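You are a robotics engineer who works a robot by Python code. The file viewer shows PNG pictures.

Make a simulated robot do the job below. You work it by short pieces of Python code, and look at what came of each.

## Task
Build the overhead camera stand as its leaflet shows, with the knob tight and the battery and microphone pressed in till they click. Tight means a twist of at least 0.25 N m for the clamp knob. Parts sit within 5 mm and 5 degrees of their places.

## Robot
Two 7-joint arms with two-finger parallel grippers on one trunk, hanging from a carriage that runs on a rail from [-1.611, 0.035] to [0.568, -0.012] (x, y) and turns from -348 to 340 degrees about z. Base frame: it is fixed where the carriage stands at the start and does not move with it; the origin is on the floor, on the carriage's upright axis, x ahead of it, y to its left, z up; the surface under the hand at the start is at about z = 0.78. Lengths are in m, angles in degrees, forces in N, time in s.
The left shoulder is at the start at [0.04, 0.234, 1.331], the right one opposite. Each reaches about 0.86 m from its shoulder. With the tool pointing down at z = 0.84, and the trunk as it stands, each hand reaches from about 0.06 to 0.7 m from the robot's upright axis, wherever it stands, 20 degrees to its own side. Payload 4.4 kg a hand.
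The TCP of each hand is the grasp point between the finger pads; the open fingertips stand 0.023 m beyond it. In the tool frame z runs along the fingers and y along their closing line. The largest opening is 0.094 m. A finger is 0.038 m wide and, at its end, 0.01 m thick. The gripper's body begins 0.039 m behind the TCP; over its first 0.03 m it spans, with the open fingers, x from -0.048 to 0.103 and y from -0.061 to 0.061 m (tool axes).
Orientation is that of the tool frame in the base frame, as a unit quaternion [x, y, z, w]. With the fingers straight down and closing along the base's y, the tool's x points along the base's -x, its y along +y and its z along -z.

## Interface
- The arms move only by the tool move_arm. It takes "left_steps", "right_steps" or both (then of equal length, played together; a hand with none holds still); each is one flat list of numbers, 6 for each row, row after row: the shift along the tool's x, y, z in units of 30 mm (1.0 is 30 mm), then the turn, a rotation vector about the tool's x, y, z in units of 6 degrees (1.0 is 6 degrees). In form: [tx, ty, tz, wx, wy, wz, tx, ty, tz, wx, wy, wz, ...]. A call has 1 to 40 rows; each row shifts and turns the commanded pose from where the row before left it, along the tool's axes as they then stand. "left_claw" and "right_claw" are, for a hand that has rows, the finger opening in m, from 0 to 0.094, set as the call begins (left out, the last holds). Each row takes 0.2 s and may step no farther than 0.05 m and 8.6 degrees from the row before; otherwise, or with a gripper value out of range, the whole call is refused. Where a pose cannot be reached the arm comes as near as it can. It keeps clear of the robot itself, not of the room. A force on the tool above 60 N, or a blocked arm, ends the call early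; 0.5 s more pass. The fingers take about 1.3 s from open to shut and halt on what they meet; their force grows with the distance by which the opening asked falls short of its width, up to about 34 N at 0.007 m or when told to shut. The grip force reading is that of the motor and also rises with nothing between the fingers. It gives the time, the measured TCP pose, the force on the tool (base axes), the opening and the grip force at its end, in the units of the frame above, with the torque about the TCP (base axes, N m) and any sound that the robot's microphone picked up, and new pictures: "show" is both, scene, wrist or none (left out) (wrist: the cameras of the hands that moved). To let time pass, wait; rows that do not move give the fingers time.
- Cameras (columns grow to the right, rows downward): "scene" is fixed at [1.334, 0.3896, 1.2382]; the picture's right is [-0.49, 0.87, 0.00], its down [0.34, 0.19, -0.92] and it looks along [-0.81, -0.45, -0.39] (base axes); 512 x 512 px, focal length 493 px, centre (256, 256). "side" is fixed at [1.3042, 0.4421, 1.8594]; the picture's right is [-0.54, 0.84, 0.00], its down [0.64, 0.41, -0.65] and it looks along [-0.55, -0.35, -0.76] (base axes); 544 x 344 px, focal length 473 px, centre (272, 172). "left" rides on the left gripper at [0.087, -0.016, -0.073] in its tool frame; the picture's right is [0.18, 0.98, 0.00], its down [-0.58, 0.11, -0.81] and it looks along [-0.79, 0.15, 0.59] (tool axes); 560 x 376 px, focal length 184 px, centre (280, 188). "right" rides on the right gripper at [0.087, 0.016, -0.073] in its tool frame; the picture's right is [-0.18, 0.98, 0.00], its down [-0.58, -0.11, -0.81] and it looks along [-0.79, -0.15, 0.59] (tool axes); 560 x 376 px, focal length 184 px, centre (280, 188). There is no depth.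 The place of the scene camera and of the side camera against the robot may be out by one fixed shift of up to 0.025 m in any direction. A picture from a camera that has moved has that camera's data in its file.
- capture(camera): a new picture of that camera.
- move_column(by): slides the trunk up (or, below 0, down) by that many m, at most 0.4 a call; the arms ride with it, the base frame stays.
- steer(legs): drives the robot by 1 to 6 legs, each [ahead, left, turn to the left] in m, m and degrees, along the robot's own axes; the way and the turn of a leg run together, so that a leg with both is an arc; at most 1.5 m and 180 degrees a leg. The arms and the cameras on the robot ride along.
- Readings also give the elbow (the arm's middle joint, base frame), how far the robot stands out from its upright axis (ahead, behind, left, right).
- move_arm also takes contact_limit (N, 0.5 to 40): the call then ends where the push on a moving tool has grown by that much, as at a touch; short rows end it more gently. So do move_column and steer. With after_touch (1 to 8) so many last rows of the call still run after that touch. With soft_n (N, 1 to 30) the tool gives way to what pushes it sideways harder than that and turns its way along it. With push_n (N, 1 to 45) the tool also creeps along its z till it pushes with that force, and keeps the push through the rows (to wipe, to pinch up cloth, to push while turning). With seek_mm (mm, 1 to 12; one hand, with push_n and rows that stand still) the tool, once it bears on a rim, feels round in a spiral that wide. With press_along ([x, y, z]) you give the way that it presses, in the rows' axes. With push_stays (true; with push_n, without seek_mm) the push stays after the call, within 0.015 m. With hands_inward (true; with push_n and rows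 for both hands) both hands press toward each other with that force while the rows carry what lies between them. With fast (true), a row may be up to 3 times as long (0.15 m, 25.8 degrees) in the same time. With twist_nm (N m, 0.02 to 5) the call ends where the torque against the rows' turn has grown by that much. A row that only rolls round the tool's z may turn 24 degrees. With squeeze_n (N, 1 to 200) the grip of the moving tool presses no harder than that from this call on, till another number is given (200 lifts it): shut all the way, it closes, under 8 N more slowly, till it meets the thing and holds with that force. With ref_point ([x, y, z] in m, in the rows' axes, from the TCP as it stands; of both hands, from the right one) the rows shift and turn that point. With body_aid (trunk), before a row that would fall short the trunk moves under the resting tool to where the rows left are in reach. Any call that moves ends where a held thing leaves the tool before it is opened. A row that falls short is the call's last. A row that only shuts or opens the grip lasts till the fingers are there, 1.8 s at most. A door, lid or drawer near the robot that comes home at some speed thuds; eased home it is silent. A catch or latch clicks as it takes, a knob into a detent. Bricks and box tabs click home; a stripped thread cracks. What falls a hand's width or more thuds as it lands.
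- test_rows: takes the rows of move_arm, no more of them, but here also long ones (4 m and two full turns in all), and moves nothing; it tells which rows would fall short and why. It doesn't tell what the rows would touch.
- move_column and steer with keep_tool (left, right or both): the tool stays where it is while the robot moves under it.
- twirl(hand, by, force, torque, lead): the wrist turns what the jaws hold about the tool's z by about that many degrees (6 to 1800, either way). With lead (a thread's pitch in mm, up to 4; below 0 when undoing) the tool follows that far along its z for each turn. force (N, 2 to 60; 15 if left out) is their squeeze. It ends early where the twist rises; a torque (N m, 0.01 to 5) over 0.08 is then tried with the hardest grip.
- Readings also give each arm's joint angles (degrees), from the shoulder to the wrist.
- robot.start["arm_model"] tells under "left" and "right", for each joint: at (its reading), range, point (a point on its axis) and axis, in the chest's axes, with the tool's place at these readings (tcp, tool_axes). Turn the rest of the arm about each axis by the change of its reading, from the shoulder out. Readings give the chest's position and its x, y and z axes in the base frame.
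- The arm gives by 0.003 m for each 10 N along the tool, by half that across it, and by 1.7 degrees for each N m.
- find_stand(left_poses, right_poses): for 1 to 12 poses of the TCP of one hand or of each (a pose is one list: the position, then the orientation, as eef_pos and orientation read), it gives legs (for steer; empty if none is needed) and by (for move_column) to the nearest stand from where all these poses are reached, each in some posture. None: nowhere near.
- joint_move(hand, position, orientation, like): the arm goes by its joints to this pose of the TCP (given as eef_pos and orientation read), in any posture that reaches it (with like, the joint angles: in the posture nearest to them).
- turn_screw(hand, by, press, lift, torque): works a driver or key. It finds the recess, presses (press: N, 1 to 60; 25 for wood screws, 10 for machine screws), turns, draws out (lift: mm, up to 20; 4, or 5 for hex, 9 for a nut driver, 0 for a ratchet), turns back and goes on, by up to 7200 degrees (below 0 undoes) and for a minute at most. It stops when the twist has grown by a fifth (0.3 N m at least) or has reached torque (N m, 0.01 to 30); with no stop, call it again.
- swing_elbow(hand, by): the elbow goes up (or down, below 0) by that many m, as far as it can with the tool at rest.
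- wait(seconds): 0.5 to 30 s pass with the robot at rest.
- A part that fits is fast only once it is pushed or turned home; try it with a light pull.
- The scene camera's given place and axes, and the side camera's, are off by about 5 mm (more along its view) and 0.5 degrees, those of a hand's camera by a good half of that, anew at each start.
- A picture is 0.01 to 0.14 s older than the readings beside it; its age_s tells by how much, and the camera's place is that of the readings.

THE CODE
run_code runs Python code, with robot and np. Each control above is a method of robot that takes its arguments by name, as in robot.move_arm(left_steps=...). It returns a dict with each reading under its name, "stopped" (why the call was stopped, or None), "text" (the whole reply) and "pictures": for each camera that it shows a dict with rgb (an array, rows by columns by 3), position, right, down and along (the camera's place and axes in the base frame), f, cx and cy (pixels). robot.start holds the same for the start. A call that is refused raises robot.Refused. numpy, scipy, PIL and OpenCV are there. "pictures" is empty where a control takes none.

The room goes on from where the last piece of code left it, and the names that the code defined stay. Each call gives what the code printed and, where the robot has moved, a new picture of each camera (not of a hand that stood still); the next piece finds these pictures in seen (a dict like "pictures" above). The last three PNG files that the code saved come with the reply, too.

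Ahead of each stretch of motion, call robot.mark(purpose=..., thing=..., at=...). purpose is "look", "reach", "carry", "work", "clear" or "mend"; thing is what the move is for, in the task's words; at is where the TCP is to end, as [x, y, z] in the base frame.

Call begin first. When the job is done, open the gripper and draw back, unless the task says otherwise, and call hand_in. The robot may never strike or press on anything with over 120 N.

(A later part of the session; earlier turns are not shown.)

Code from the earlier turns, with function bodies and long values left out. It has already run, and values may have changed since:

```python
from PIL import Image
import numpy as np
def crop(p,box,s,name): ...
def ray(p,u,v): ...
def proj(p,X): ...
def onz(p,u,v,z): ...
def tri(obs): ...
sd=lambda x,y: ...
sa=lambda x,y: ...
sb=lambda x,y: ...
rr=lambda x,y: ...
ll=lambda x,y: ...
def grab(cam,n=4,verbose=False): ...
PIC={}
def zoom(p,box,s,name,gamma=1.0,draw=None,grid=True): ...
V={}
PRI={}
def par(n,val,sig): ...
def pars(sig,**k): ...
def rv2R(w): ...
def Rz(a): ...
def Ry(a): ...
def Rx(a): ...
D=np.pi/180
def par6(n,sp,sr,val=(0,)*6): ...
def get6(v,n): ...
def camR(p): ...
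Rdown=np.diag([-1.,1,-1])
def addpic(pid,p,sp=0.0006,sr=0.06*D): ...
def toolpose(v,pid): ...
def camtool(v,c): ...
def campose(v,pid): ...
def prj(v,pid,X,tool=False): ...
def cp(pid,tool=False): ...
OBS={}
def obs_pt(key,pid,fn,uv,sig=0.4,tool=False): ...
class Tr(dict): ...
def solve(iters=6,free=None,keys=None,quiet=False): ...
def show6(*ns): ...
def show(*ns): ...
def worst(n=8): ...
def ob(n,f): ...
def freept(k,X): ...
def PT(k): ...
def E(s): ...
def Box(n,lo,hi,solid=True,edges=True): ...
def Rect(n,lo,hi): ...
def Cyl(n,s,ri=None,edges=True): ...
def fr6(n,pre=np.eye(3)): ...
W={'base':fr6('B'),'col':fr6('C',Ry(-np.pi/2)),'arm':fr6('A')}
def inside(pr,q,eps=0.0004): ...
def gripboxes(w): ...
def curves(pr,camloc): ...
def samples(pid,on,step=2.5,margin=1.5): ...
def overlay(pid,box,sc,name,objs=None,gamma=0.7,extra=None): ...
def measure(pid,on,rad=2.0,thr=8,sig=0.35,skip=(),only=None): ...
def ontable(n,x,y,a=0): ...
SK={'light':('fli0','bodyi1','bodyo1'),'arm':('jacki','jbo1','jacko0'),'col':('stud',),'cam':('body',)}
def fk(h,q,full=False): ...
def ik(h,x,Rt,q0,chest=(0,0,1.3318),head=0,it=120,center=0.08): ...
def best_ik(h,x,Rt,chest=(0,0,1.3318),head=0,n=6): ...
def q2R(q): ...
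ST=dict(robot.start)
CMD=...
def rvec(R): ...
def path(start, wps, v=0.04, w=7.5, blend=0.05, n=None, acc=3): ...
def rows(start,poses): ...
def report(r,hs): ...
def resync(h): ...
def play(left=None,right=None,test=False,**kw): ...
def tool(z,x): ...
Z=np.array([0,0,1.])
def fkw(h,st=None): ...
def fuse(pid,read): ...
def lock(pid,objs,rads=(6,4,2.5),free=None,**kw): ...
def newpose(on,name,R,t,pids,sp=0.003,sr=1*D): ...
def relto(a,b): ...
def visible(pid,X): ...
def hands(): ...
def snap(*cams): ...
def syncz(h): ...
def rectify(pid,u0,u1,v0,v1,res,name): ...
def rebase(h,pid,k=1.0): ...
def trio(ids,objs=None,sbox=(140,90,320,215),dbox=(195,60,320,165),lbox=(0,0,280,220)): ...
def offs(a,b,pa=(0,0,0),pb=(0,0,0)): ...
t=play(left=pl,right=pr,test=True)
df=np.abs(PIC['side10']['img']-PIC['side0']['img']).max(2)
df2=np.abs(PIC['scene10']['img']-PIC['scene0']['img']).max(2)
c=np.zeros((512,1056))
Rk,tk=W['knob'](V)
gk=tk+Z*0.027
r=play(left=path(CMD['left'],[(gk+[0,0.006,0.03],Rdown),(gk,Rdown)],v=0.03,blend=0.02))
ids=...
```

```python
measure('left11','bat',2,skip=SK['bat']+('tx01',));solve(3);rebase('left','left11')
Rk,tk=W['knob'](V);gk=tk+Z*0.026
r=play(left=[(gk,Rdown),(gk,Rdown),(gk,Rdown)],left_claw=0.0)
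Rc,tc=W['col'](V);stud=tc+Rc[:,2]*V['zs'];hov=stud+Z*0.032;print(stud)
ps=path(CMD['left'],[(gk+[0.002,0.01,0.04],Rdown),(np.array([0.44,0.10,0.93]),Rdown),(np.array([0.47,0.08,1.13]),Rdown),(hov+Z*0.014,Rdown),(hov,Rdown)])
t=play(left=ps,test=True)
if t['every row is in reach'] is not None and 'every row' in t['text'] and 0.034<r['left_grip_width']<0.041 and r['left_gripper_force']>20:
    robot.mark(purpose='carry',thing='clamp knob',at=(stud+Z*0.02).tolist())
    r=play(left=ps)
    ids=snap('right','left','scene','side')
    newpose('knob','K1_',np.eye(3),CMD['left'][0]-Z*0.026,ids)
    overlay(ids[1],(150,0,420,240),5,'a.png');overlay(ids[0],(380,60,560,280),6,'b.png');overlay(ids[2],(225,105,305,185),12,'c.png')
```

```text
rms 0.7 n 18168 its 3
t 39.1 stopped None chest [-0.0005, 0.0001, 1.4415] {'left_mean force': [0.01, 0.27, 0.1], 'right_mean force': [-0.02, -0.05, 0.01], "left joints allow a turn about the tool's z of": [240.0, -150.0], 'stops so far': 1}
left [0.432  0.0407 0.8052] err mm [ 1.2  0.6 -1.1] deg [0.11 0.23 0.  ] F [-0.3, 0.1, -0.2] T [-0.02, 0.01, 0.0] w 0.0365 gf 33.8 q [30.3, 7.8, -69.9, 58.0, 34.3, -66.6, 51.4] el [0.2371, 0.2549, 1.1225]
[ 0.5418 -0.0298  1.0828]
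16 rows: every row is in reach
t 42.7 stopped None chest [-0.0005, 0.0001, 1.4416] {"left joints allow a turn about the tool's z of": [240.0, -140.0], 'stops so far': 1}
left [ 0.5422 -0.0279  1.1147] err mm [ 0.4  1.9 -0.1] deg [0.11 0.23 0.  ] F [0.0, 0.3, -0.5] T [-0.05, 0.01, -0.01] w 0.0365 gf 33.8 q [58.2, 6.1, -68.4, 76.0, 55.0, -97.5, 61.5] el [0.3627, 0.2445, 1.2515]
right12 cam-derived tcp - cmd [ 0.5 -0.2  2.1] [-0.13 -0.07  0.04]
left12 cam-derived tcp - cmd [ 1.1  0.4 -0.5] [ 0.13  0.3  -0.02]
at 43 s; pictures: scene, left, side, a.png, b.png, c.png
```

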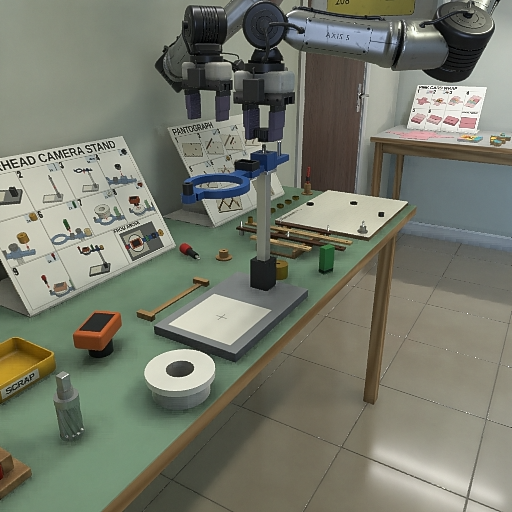

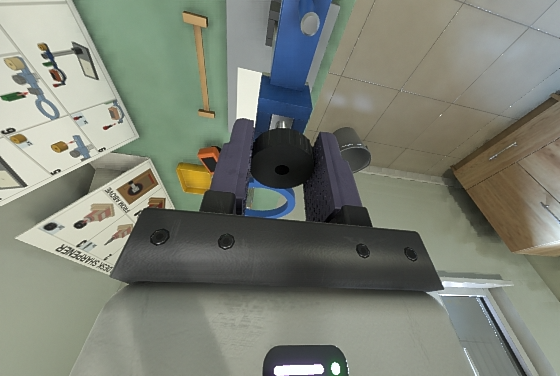

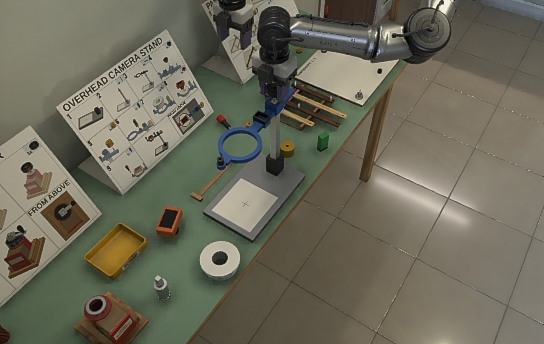

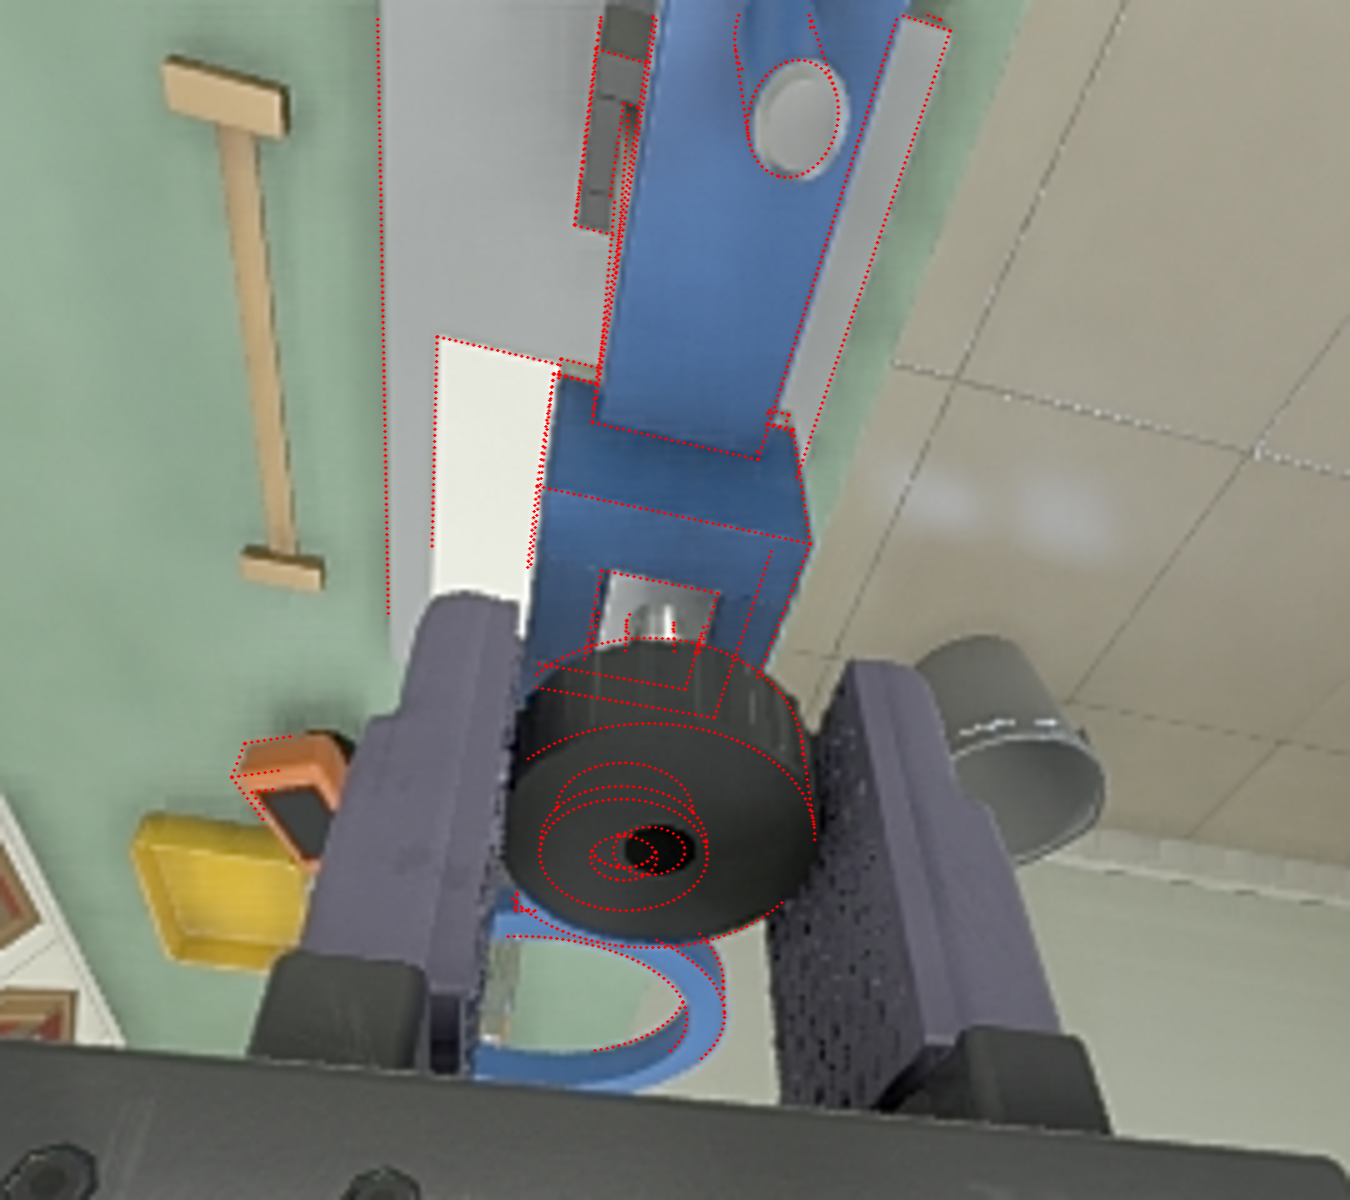

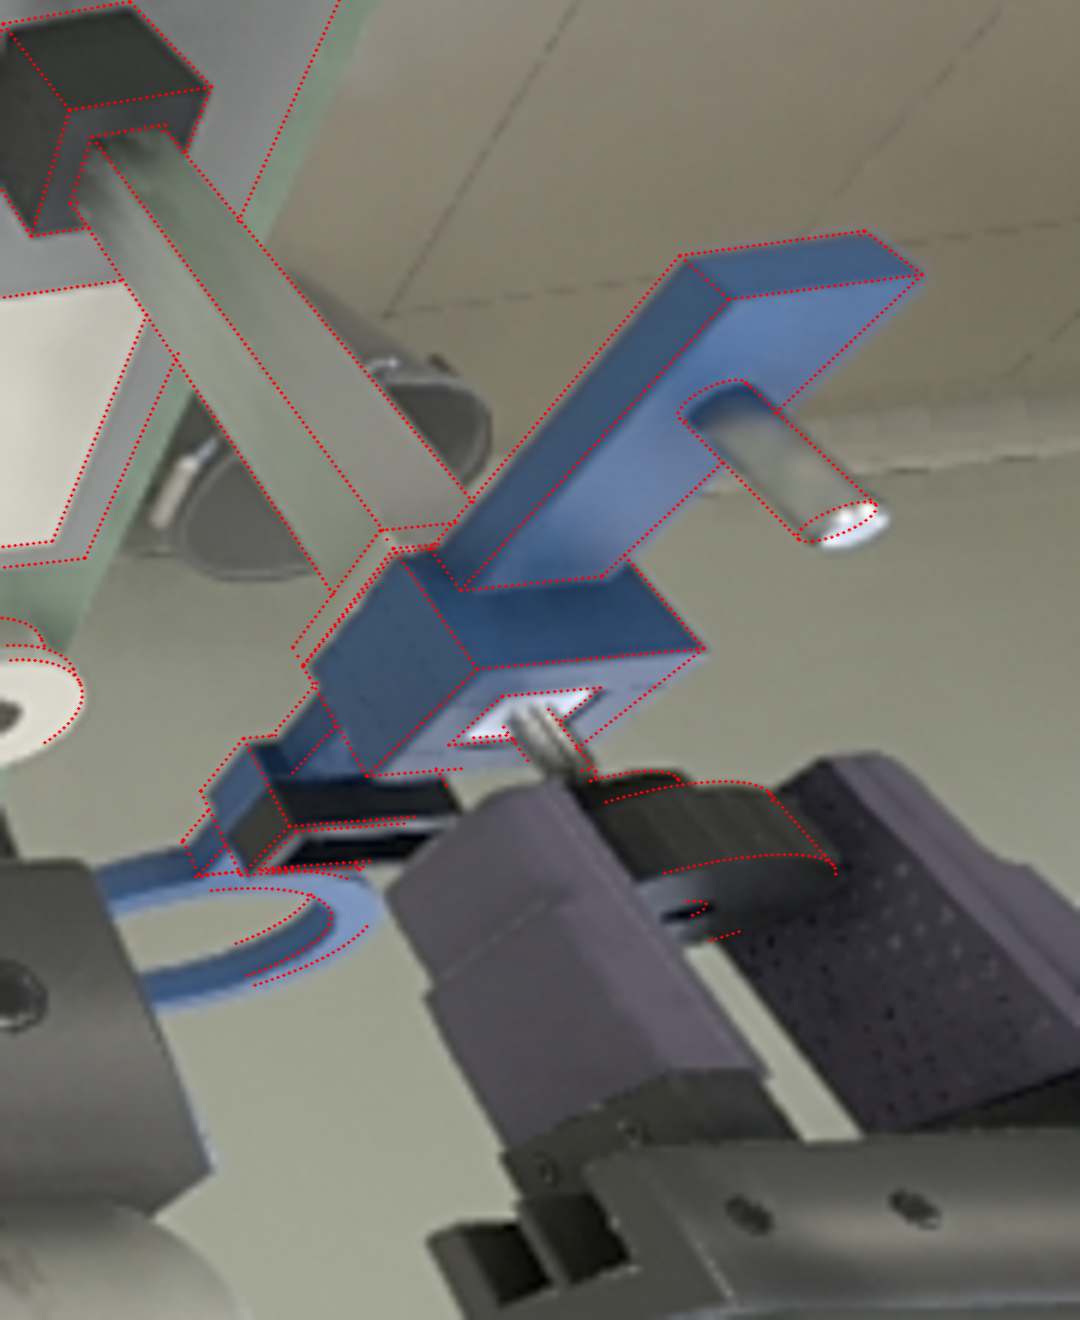

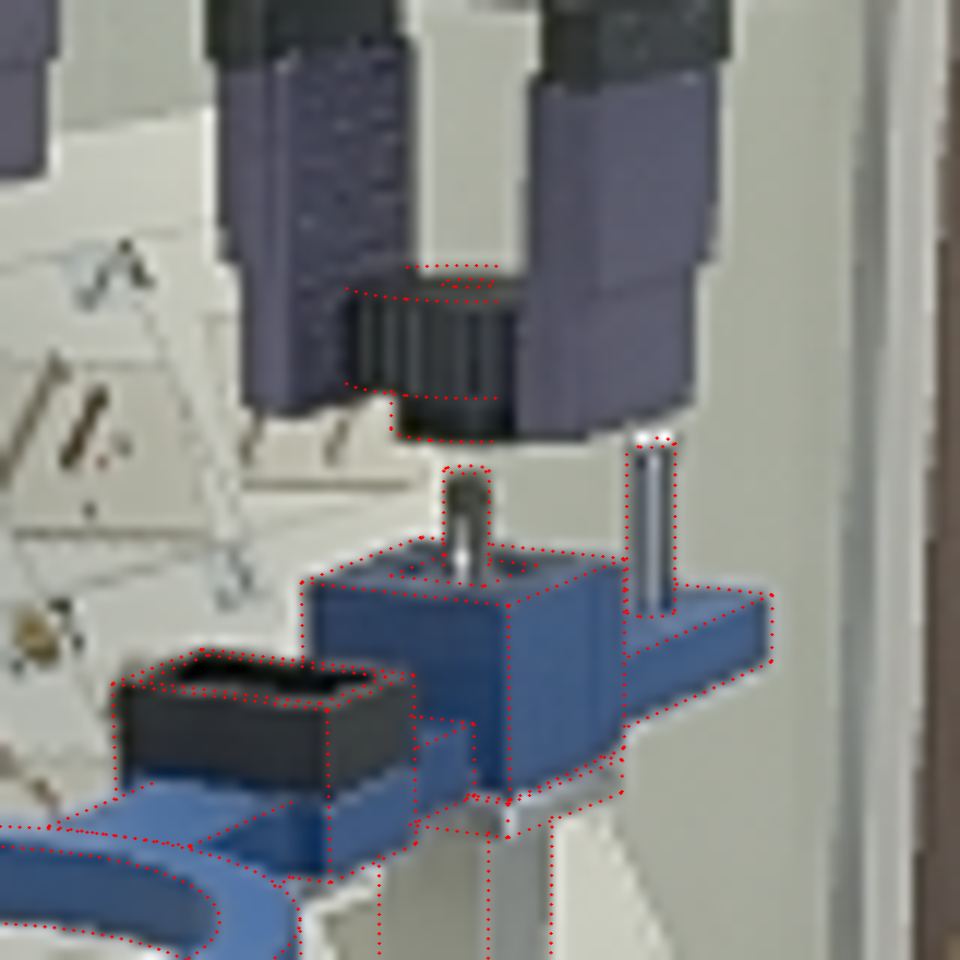

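```python
SS=np.concatenate([np.arange(0.0007,0.02,0.0007),np.arange(0.02,0.65,0.003)])
for i in (3,4): PRI[f'K1_{i}']=(0,0.3*D)
lock('left12',['base','arm'],(3,2,1.5));lock('right12',['base','arm','col'],(3,2,1.5))
for rad in (3,2,1.5):
    for pid in ids[:3]: measure(pid,'knob',rad if pid[0]!='s' else 1.3,thr=5)
    solve(3,free=lambda n:n.startswith('K1_'),quiet=True)
measure('scene12','col',1.2);measure('scene12','arm',1.2,skip=SK['arm'])
solve(3)
d=offs('knob','col',pb=(0,0,V['zs']));offs('knob','arm',pb=(0,0,V['ahz']))
Rt,pt=toolpose(V,'left12');print('knob in tool',Rt.T@(W['knob'](V)[1]-pt),pt-CMD['left'][0])
overlay(ids[1],(210,60,360,220),8,'a.png');
```

```text
rms 0.7 n 19923 its 3
knob - col mm [0.49 0.81 5.21] tilt a [ 0.36 -0.01] tilt b [ 0.31 -0.35] yaws [ -0.   -91.56]
knob - arm mm [ 0.3   0.97 20.27] tilt a [ 0.36 -0.01] tilt b [ 2.08 -0.1 ] yaws [-0.   -1.28]
knob in tool [0.0003 0.0003 0.0267] [ 0.001   0.0007 -0.0001]
at 43 s; pictures: a.png
```

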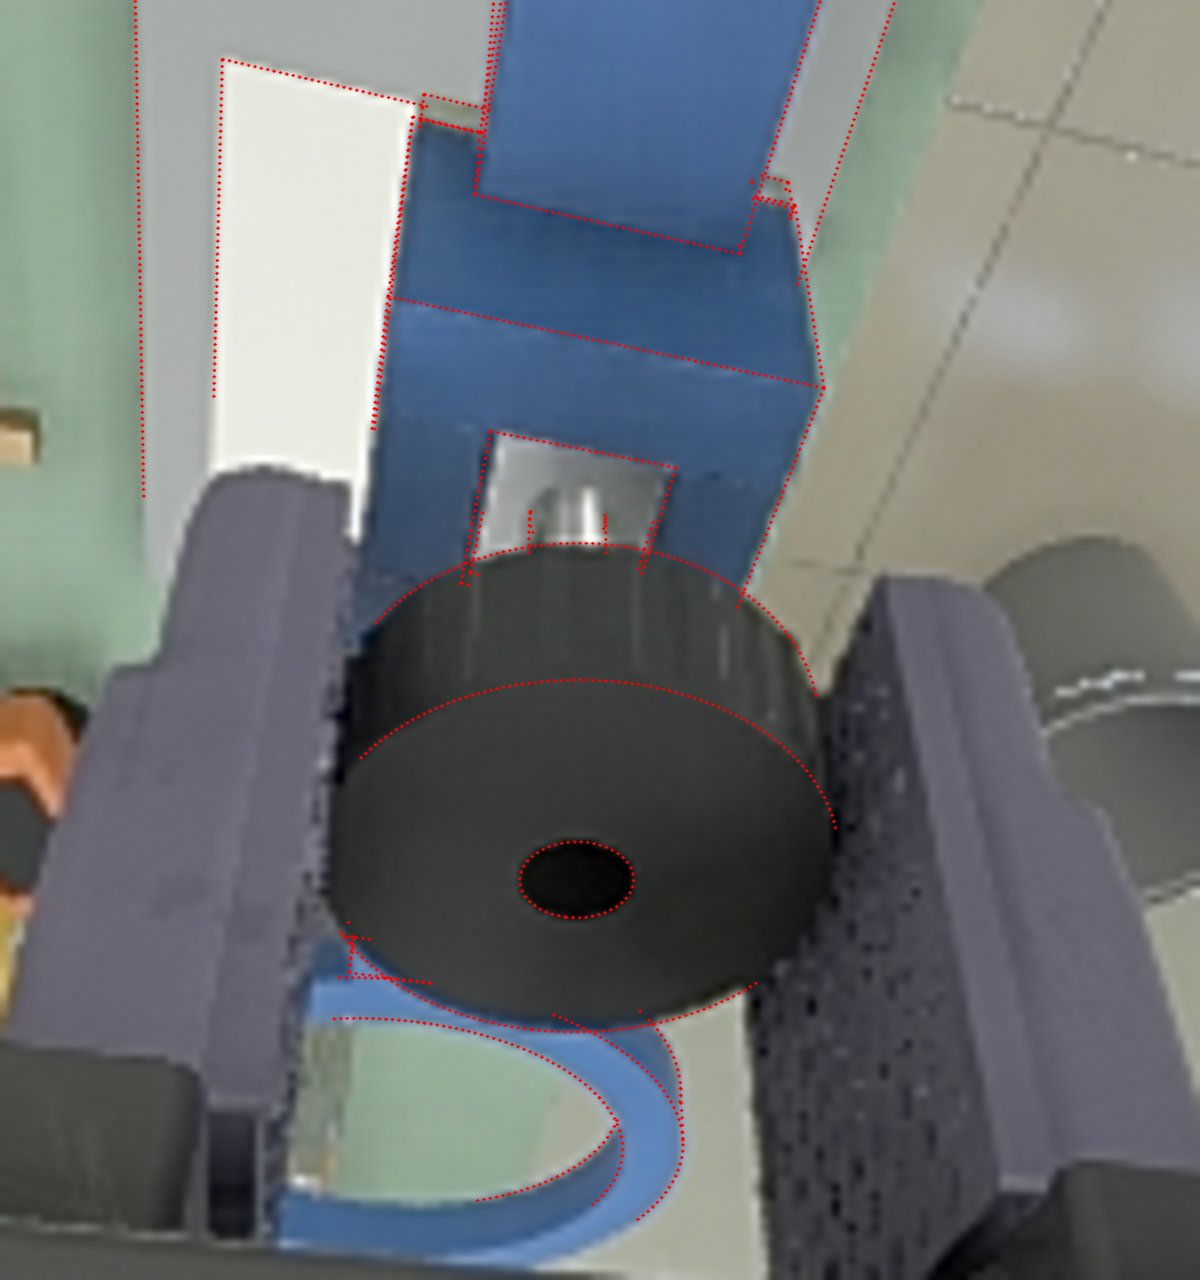

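```python
p,R=CMD['left'];zh=p[2];zr=ST['left_eef_pos'][2];p2_=p-[0.0004,0.0009,0]
r=play(left=[(p2_-Z*s,R) for s in np.arange(0.002,0.023,0.002)],contact_limit=5);syncz('left');print('down',zh-CMD['left'][0][2],zr-CMD['left'][0][2])
ids=snap('right','left','scene','side')
newpose('knob','K2_',np.eye(3),W['knob'](V)[1]+CMD['left'][0]-p,ids)
overlay(ids[1],(210,60,360,220),7,'a.png');overlay(ids[2],(225,105,305,185),12,'c.png');
```

```text
t 45.2 stopped stopped in row 10 (left hand): the force on the tool changed by as much as was asked; the commanded pose now lies on the row's line, as far along as the tool got chest [-0.0005, 0.0001, 1.4416] {"left joints allow a turn about the tool's z of": [240.0, -140.0], 'stops so far': 1, 'stopped in row 10 (left hand)': "the force on the tool changed by as much as was asked; the commanded pose now lies on the row's line, as far along as the tool got"}
left [ 0.5428 -0.0286  1.1001] err mm [1.4 2.1 7.3] deg [0.11 0.34 0.  ] F [0.1, 0.7, 0.4] T [0.03, 0.06, 0.04] w 0.0365 gf 33.9 q [57.3, 5.6, -68.9, 74.4, 54.1, -96.0, 60.8] el [0.3611, 0.2413, 1.2501]
down 0.01467608694426814 0.014599999999999946
right13 cam-derived tcp - cmd [ 0.5 -0.2  2.1] [-0.13 -0.05  0.03]
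left13 cam-derived tcp - cmd [ 1.   0.7 -0.5] [0.09 0.26 0.02]
at 45 s; pictures: scene, left, side, a.png, c.png
```

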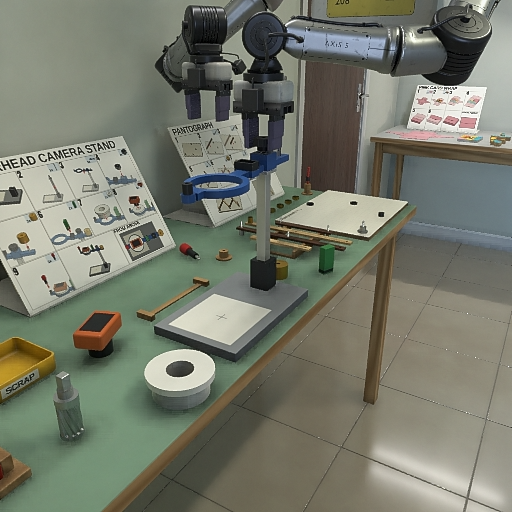

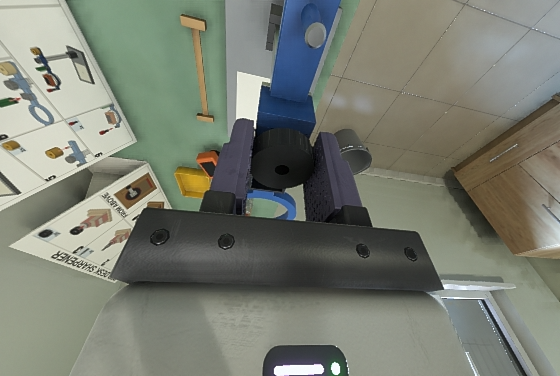

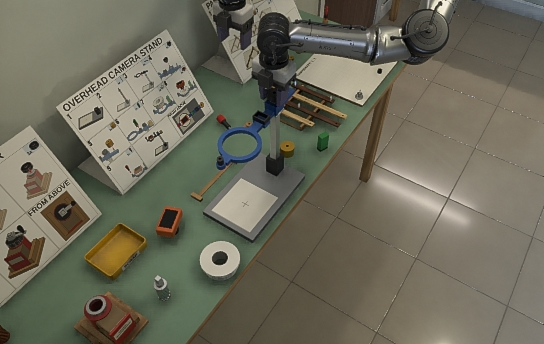

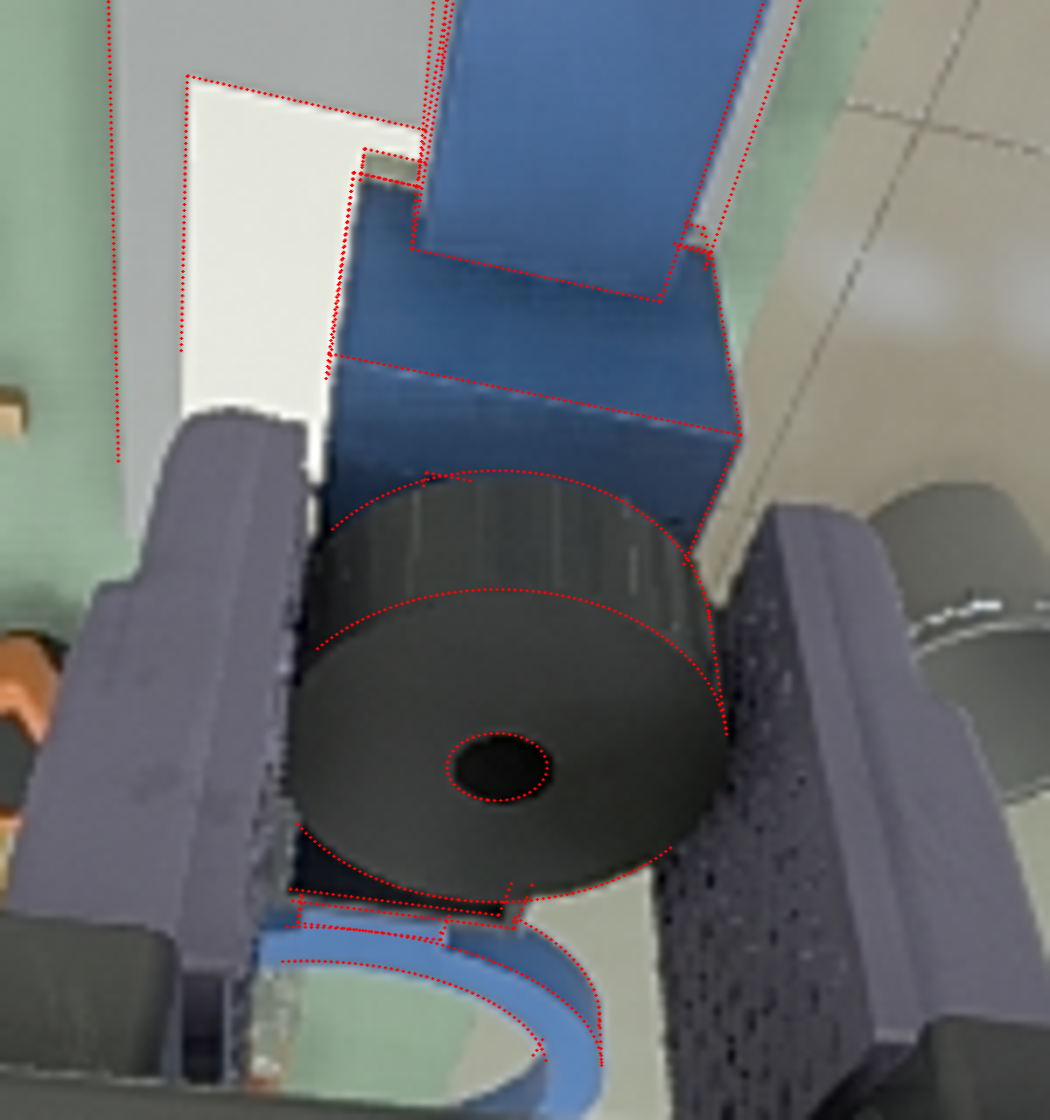

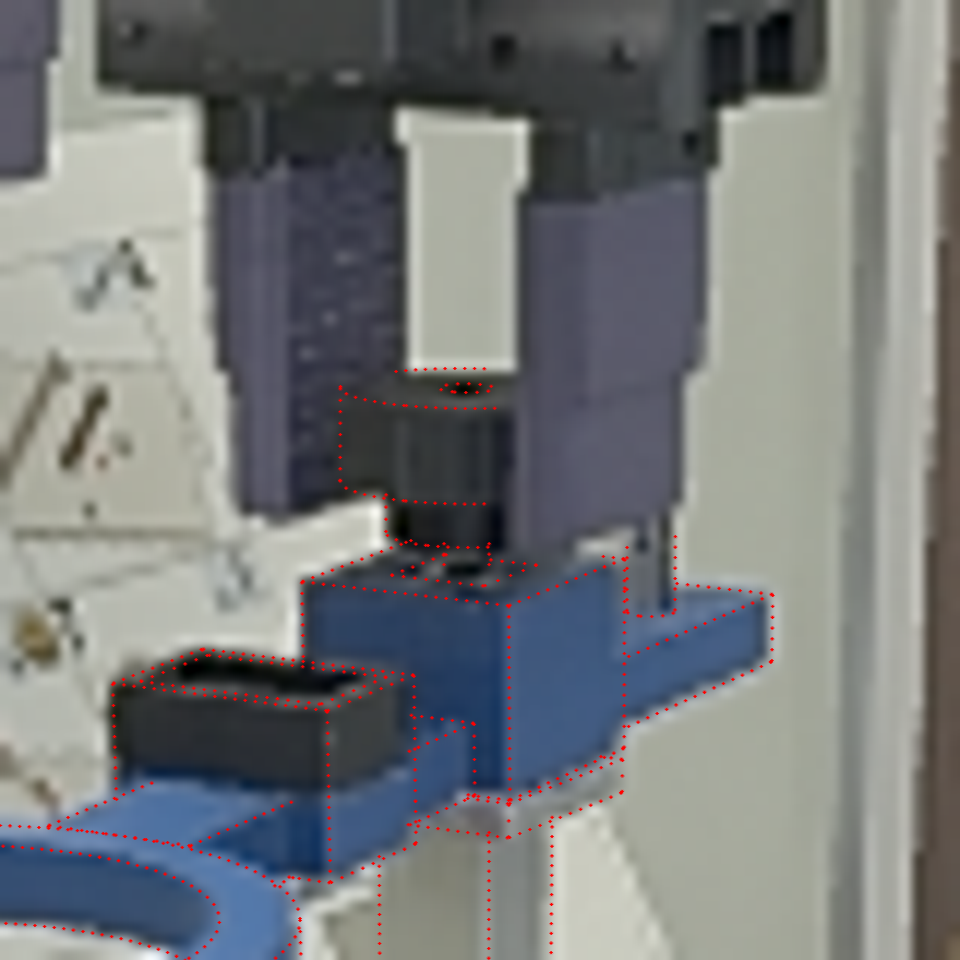

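```python
p,R=CMD['left'];ps=[(p,R@Rz(a*D)) for a in np.cumsum([10,18,23,23,23,23,23,23,23,20,11])]
t=play(left=ps,test=True)
if 'every row' in t['text']:
    robot.mark(purpose='work',thing='clamp knob',at=(p-Z*0.006).tolist())
    z0=ST['left_eef_pos'][2];f0=fkw('left')[0]
    r=play(left=ps,push_n=3,twist_nm=0.3);print(r['text']);print(z0-ST['left_eef_pos'][2],f0-fkw('left')[0])
```

```text
11 rows: every row is in reach
t 48.3 stopped None chest [-0.0008, 0.0002, 1.4415] {"left joints allow a turn about the tool's z of": [20.0, -360.0], 'stops so far': 1}
left [ 0.5387 -0.0302  1.0985] err mm [-2.7  0.5 -1.6] deg [ 0.12  0.32 -0.35] F [-2.7, 1.2, 2.4] T [0.01, 0.01, 0.06] w 0.0365 gf 33.6 q [70.8, 8.1, -90.9, 74.7, 72.9, -81.8, -152.3] el [0.3962, 0.2566, 1.3181]
t: 48.3
left_eef_pos: [0.5387, -0.0302, 1.0985]
left_orientation: [0.939, -0.345, -0.003, 0.0]
left_force: [-2.7, 1.2, 2.4]
left_ft_torque: [0.01, 0.01, 0.06]
left_grip_width: 0.0365
left_gripper_force: 33.6
left_joint angles: [70.8, 8.1, -90.9, 74.7, 72.9, -81.8, -152.3]
left_elbow: [0.3962, 0.2566, 1.3181]
right_eef_pos: [0.4278, -0.2276, 1.1247]
right_orientation: [0.001, 1.0, 0.0, 0.002]
right_force: [0.9, -0.3, 0.5]
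right_ft_torque: [-0.01, 0.01, -0.01]
right_grip_width: 0.0619
right_gripper_force: 0.0
right_joint angles: [31.8, 40.5, -41.9, 117.7, 53.4, -108.5, 52.6]
right_elbow: [0.2158, -0.4626, 1.1998]
left joints allow a turn about the tool's z of: [20.0, -360.0]
trunk travel left (down, up): [-0.578, 0.192]
robot x, y, heading: [-0.0003, -0.0036, 0.1]
stands out: [0.647, 0.094, 0.323, 0.543]
chest position: [-0.0008, 0.0002, 1.4415]
chest axes: [[1.0, 0.0, -0.0003], [0.0, 1.0, 0.0002], [0.0003, -0.0002, 1.0]]
stops so far: 1
0.0016000000000000458 [0.0024 0.0005 0.0013]
at 48 s; pictures: scene, left, side
```

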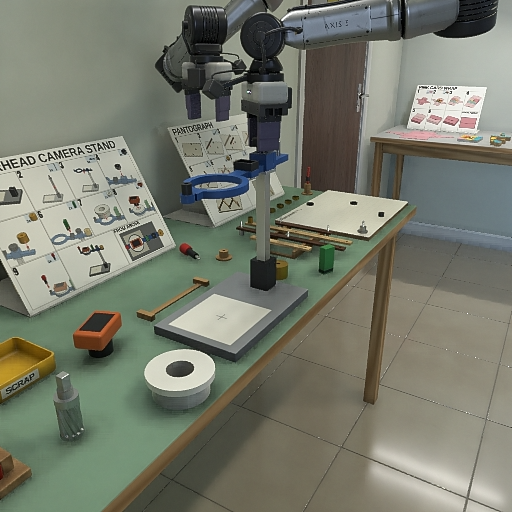

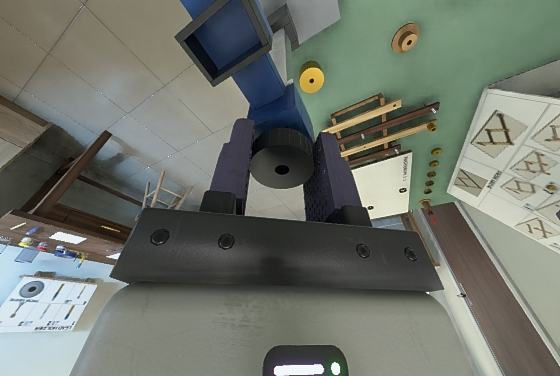

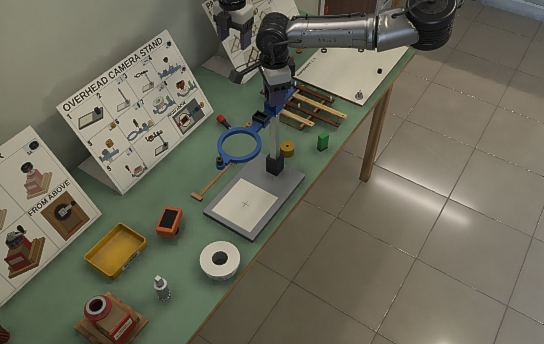

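```python
syncz('left')
ids=snap('right','left','scene','side')
CNT=[0]
def refit(ids,objs,rads=(4,2.5,1.5),fixed=('base',),init={},thr=6):
    pre=[]
    for on in objs:
        CNT[0]+=1;nm=f'O{CNT[0]}_';R,t=init.get(on,W[on](V));newpose(on,nm,R,t,ids);pre.append(nm)
    pre+=['n'+p+'_' for p in ids]
    for rad in rads:
        for pid in ids:
            for on in list(objs)+list(fixed): measure(pid,on,rad if pid[0]!='s' else max(1.3,rad*0.7),skip=SK.get(on,()),thr=thr)
        solve(3,free=lambda n:n.startswith(tuple(pre)),keys=[k for k in OBS if k[1] in ids],quiet=True)
refit(ids,['col','arm','knob'],init={'knob':(np.eye(3),CMD['left'][0]-Z*0.0267-[0.001,0,0])})
offs('knob','arm',pb=(0,0,V['ahz']));offs('col','base',pa=(0,0,V['zs']));offs('arm','base')
Rt,pt=toolpose(V,ids[1]);print('knob in tool',Rt.T@(W['knob'](V)[1]-pt),pt-CMD['left'][0])
overlay(ids[1],(160,0,360,220),6,'a.png');overlay(ids[2],(165,105,305,220),9,'c.png');overlay(ids[0],(380,60,560,280),6,'b.png');
```

```text
right14 cam-derived tcp - cmd [ 0.2 -0.1  1.9] [-0.13 -0.04  0.03]
left14 cam-derived tcp - cmd [ 0.1 -0.9  0.5] [ 0.08  0.36 -0.24]
knob - arm mm [-0.52  0.2   4.43] tilt a [0.24 0.05] tilt b [ 2.17 -0.43] yaws [-0.02 -1.27]
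col - base mm [  3.54  -2.11 286.29] tilt a [ 0.89 -0.47] tilt b [ 0. -0.] yaws [-91.26  -1.2 ]
arm - base mm [  2.57  -1.84 241.65] tilt a [ 2.17 -0.43] tilt b [ 0. -0.] yaws [-1.27 -1.2 ]
knob in tool [0.0005 0.0003 0.0265] [ 0.0008 -0.0001  0.0004]
at 48 s; pictures: a.png, c.png, b.png
```

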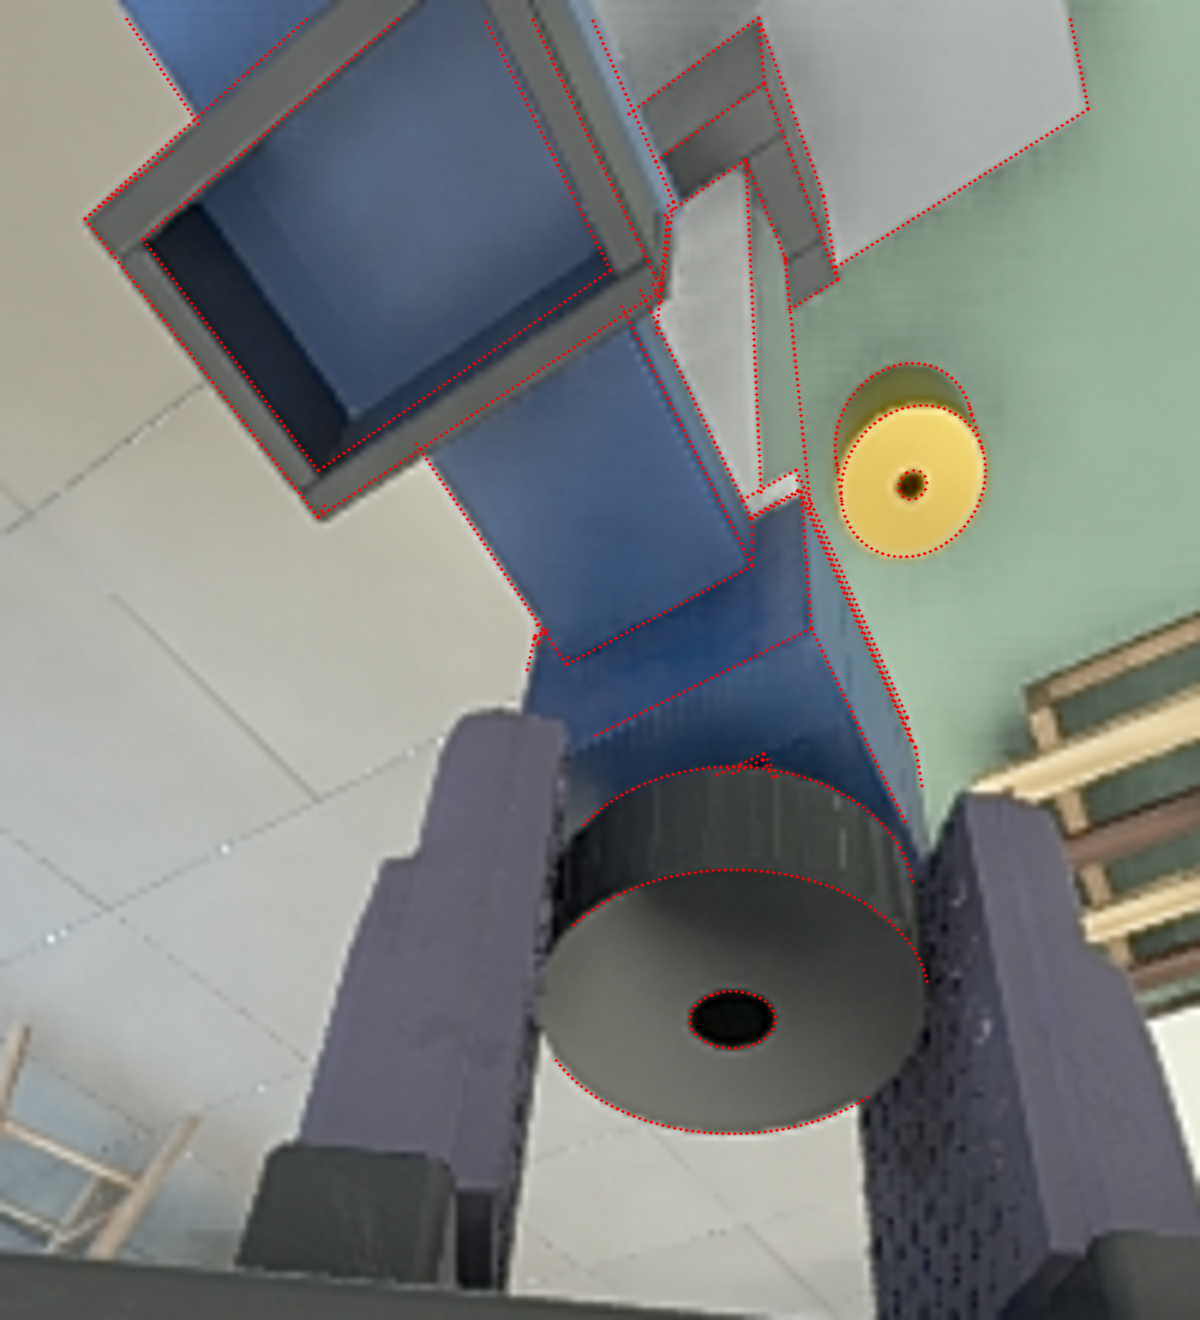

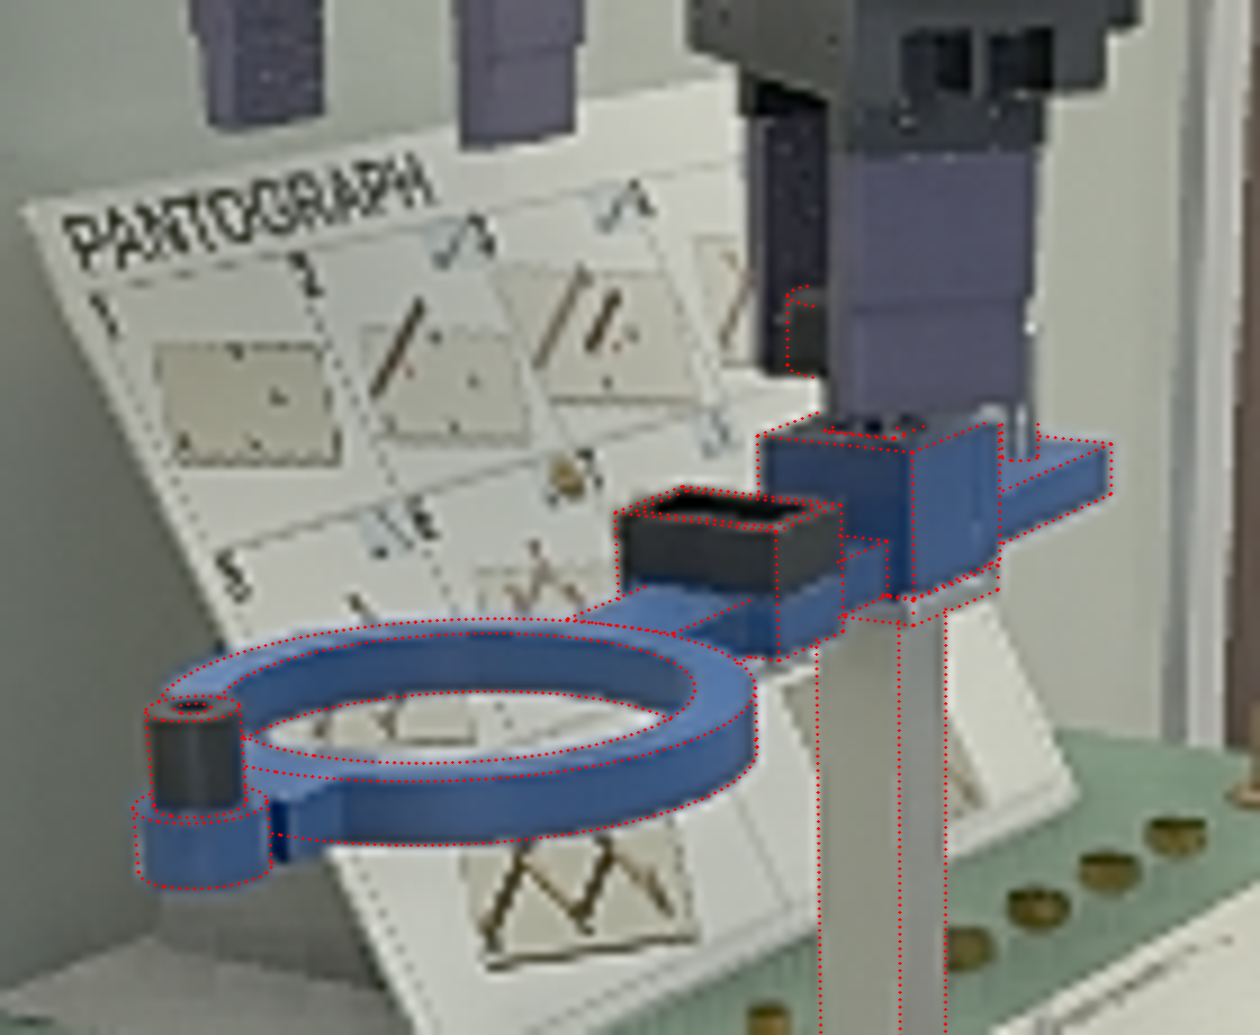

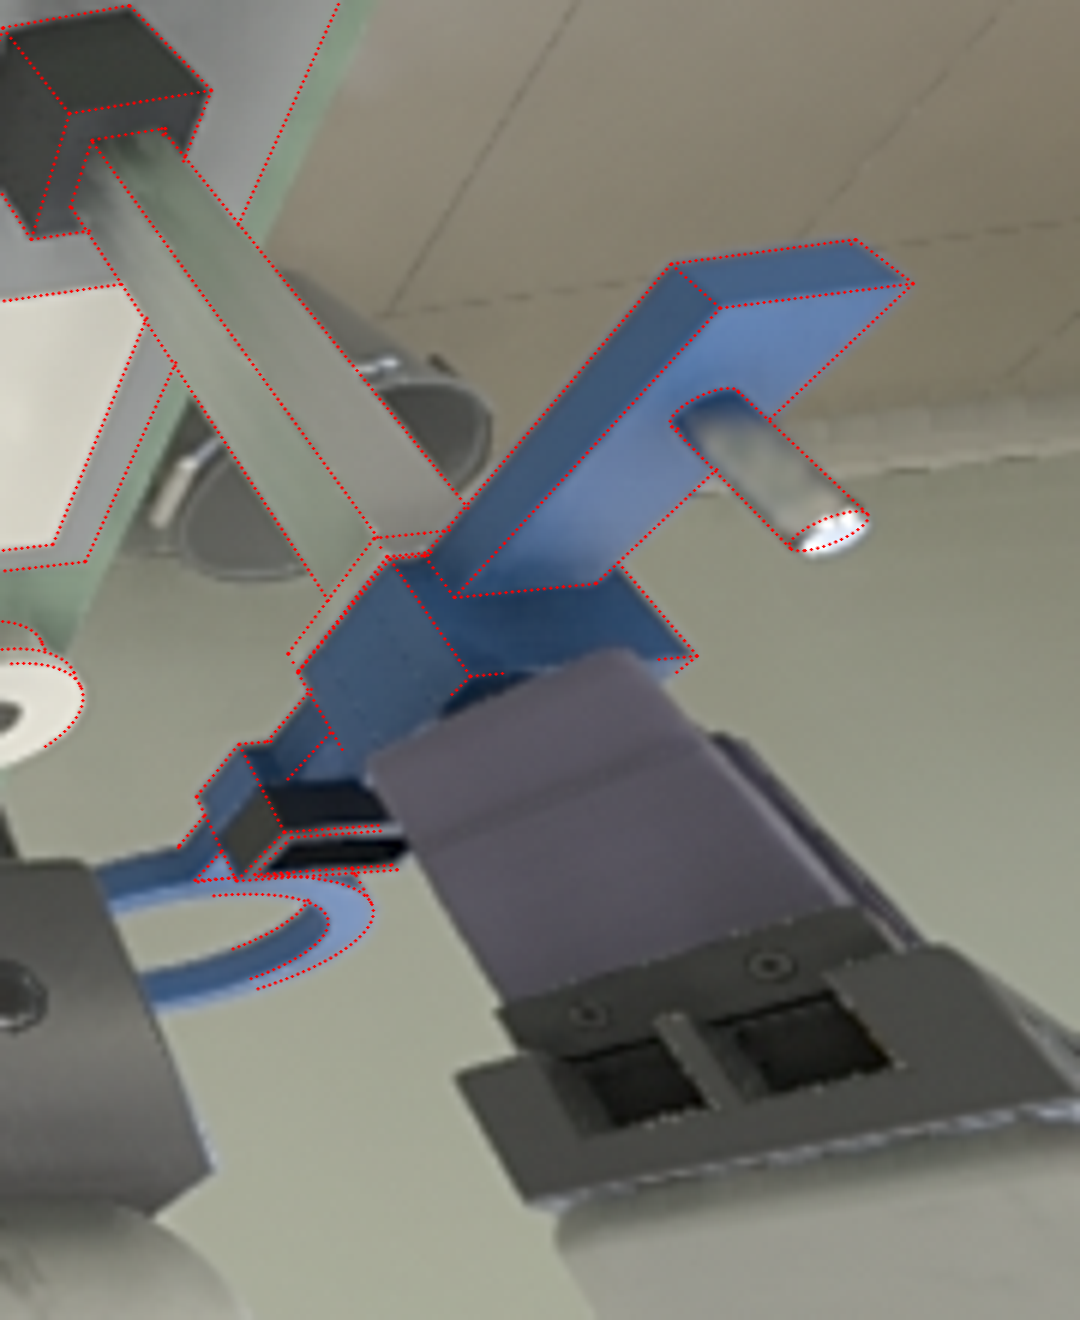

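```python
p,R=CMD['left'];r=play(left=[(p+[-0.0012,0.0011,0],R)])
r=robot.twirl(hand='left',by=1300,force=15,torque=0.35,lead=2.0);print(r['text']);report(r,['left'])
```

```text
t 48.7 stopped None chest [-0.0006, -0.0, 1.4416] {"left joints allow a turn about the tool's z of": [20.0, -360.0], 'stops so far': 1}
left [ 0.5408 -0.0303  1.0986] err mm [ 0.6 -0.7  0.1] deg [-0.1   0.4  -0.35] F [-0.9, -1.6, 0.8] T [-0.08, -0.03, -0.04] w 0.0365 gf 34.6 q [70.8, 8.3, -90.9, 75.0, 72.8, -81.7, -152.2] el [0.3932, 0.2582, 1.3173]
t: 110.2
left_eef_pos: [0.54, -0.0292, 1.0939]
left_orientation: [0.999, -0.033, -0.002, 0.002]
left_force: [0.1, 0.1, -0.1]
left_mean force: [-1.12, 0.44, 0.26]
left_ft_torque: [0.02, 0.01, -0.01]
left_grip_width: 0.0566
left_gripper_force: 0.0
left_joint angles: [60.5, 7.0, -75.3, 74.8, 59.3, -91.6, -120.4]
left_elbow: [0.3694, 0.2506, 1.2614]
right_eef_pos: [0.4298, -0.2269, 1.1257]
right_orientation: [0.001, 1.0, 0.002, 0.003]
right_force: [0.4, -0.4, -0.4]
right_mean force: [0.23, 0.08, -0.09]
right_ft_torque: [-0.01, 0.01, 0.01]
right_grip_width: 0.0619
right_gripper_force: 0.1
right_joint angles: [31.8, 40.5, -41.9, 117.7, 53.4, -108.5, 52.6]
right_elbow: [0.2158, -0.4626, 1.1998]
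trunk travel left (down, up): [-0.578, 0.192]
robot x, y, heading: [-0.0003, -0.0036, 0.1]
stands out: [0.657, 0.094, 0.325, 0.543]
chest position: [-0.0005, 0.0001, 1.4416]
chest axes: [[1.0, 0.0, -0.0001], [0.0, 1.0, 0.0], [0.0001, 0.0, 1.0]]
stops so far: 1
fingers rolled: 1222.0
strokes: 9
stopped: the twist at the wrist rose to the torque asked for
t 110.2 stopped the twist at the wrist rose to the torque asked for chest [-0.0005, 0.0001, 1.4416] {'left_mean force': [-1.12, 0.44, 0.26], 'right_mean force': [0.23, 0.08, -0.09], 'stops so far': 1, 'fingers rolled': 1222.0, 'strokes': 9}
left [ 0.54   -0.0292  1.0939] err mm [-0.2  0.4 -4.6] deg [-0.14  0.3  36.22] F [0.1, 0.1, -0.1] T [0.02, 0.01, -0.01] w 0.0566 gf 0.0 q [60.5, 7.0, -75.3, 74.8, 59.3, -91.6, -120.4] el [0.3694, 0.2506, 1.2614]
at 110 s; pictures: scene, left, side
```

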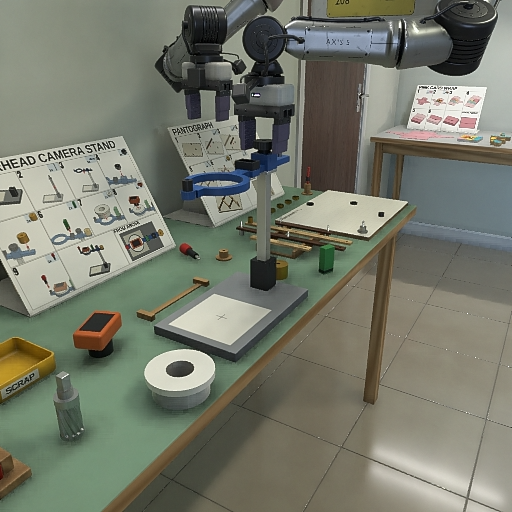

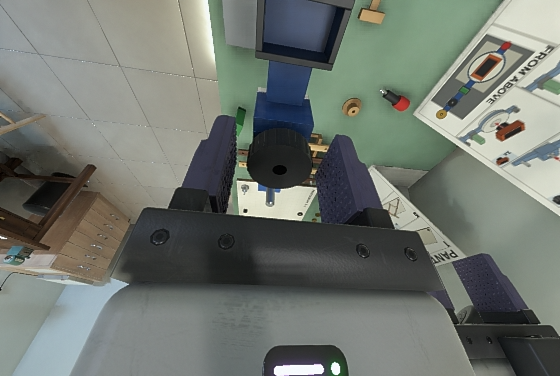

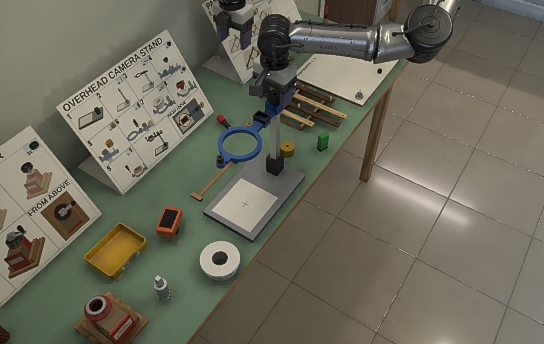

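```python
resync('left');p,R=CMD['left'];yaw=np.arctan2(R[1,0],R[0,0])
ids=snap('right','left','scene','side')
Rb,tb_=W['base'](V)
refit(ids,['col','arm','knob'],init={'knob':(np.eye(3),W['knob'](V)[1]+[0,0.001,-0.005]),'arm':(Ry(0.8*D)@Rb,W['arm'](V)[1]+[0,0.001,-0.0005])},rads=(5,3,2,1.5))
offs('knob','arm',pb=(0,0,V['ahz']));offs('col','base',pa=(0,0,V['zs']));offs('arm','base');offs('arm','col',pb=(0,0,V['zc1']))
Rt,pt=toolpose(V,ids[1]);print('knob in tool',Rt.T@(W['knob'](V)[1]-pt),pt-CMD['left'][0])
overlay(ids[1],(200,0,440,220),5.5,'a.png');overlay(ids[2],(145,125,325,375),5,'c.png');overlay(ids[0],(380,60,560,280),6,'b.png');
```

```text
right15 cam-derived tcp - cmd [ 0.5 -0.2  2.1] [-0.13 -0.06  0.03]
left15 cam-derived tcp - cmd [ 1.  -1.1  1.5] [ 0.11 -0.01 -0.08]
knob - arm mm [0.62 0.16 0.38] tilt a [0.33 0.15] tilt b [0.64 0.05] yaws [-0.   -1.55]
col - base mm [  2.55   0.36 286.02] tilt a [ 0.27 -0.25] tilt b [ 0. -0.] yaws [-92.1  -1.2]
arm - base mm [  2.09   0.47 241.13] tilt a [0.64 0.05] tilt b [ 0. -0.] yaws [-1.55 -1.2 ]
arm - col mm [-0.25 -0.09  0.49] tilt a [0.64 0.05] tilt b [ 0.27 -0.25] yaws [ -1.55 -92.1 ]
knob in tool [ 0.0008 -0.0012  0.0259] [ 0.0014 -0.0006 -0.0001]
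at 110 s; pictures: a.png, c.png, b.png
```

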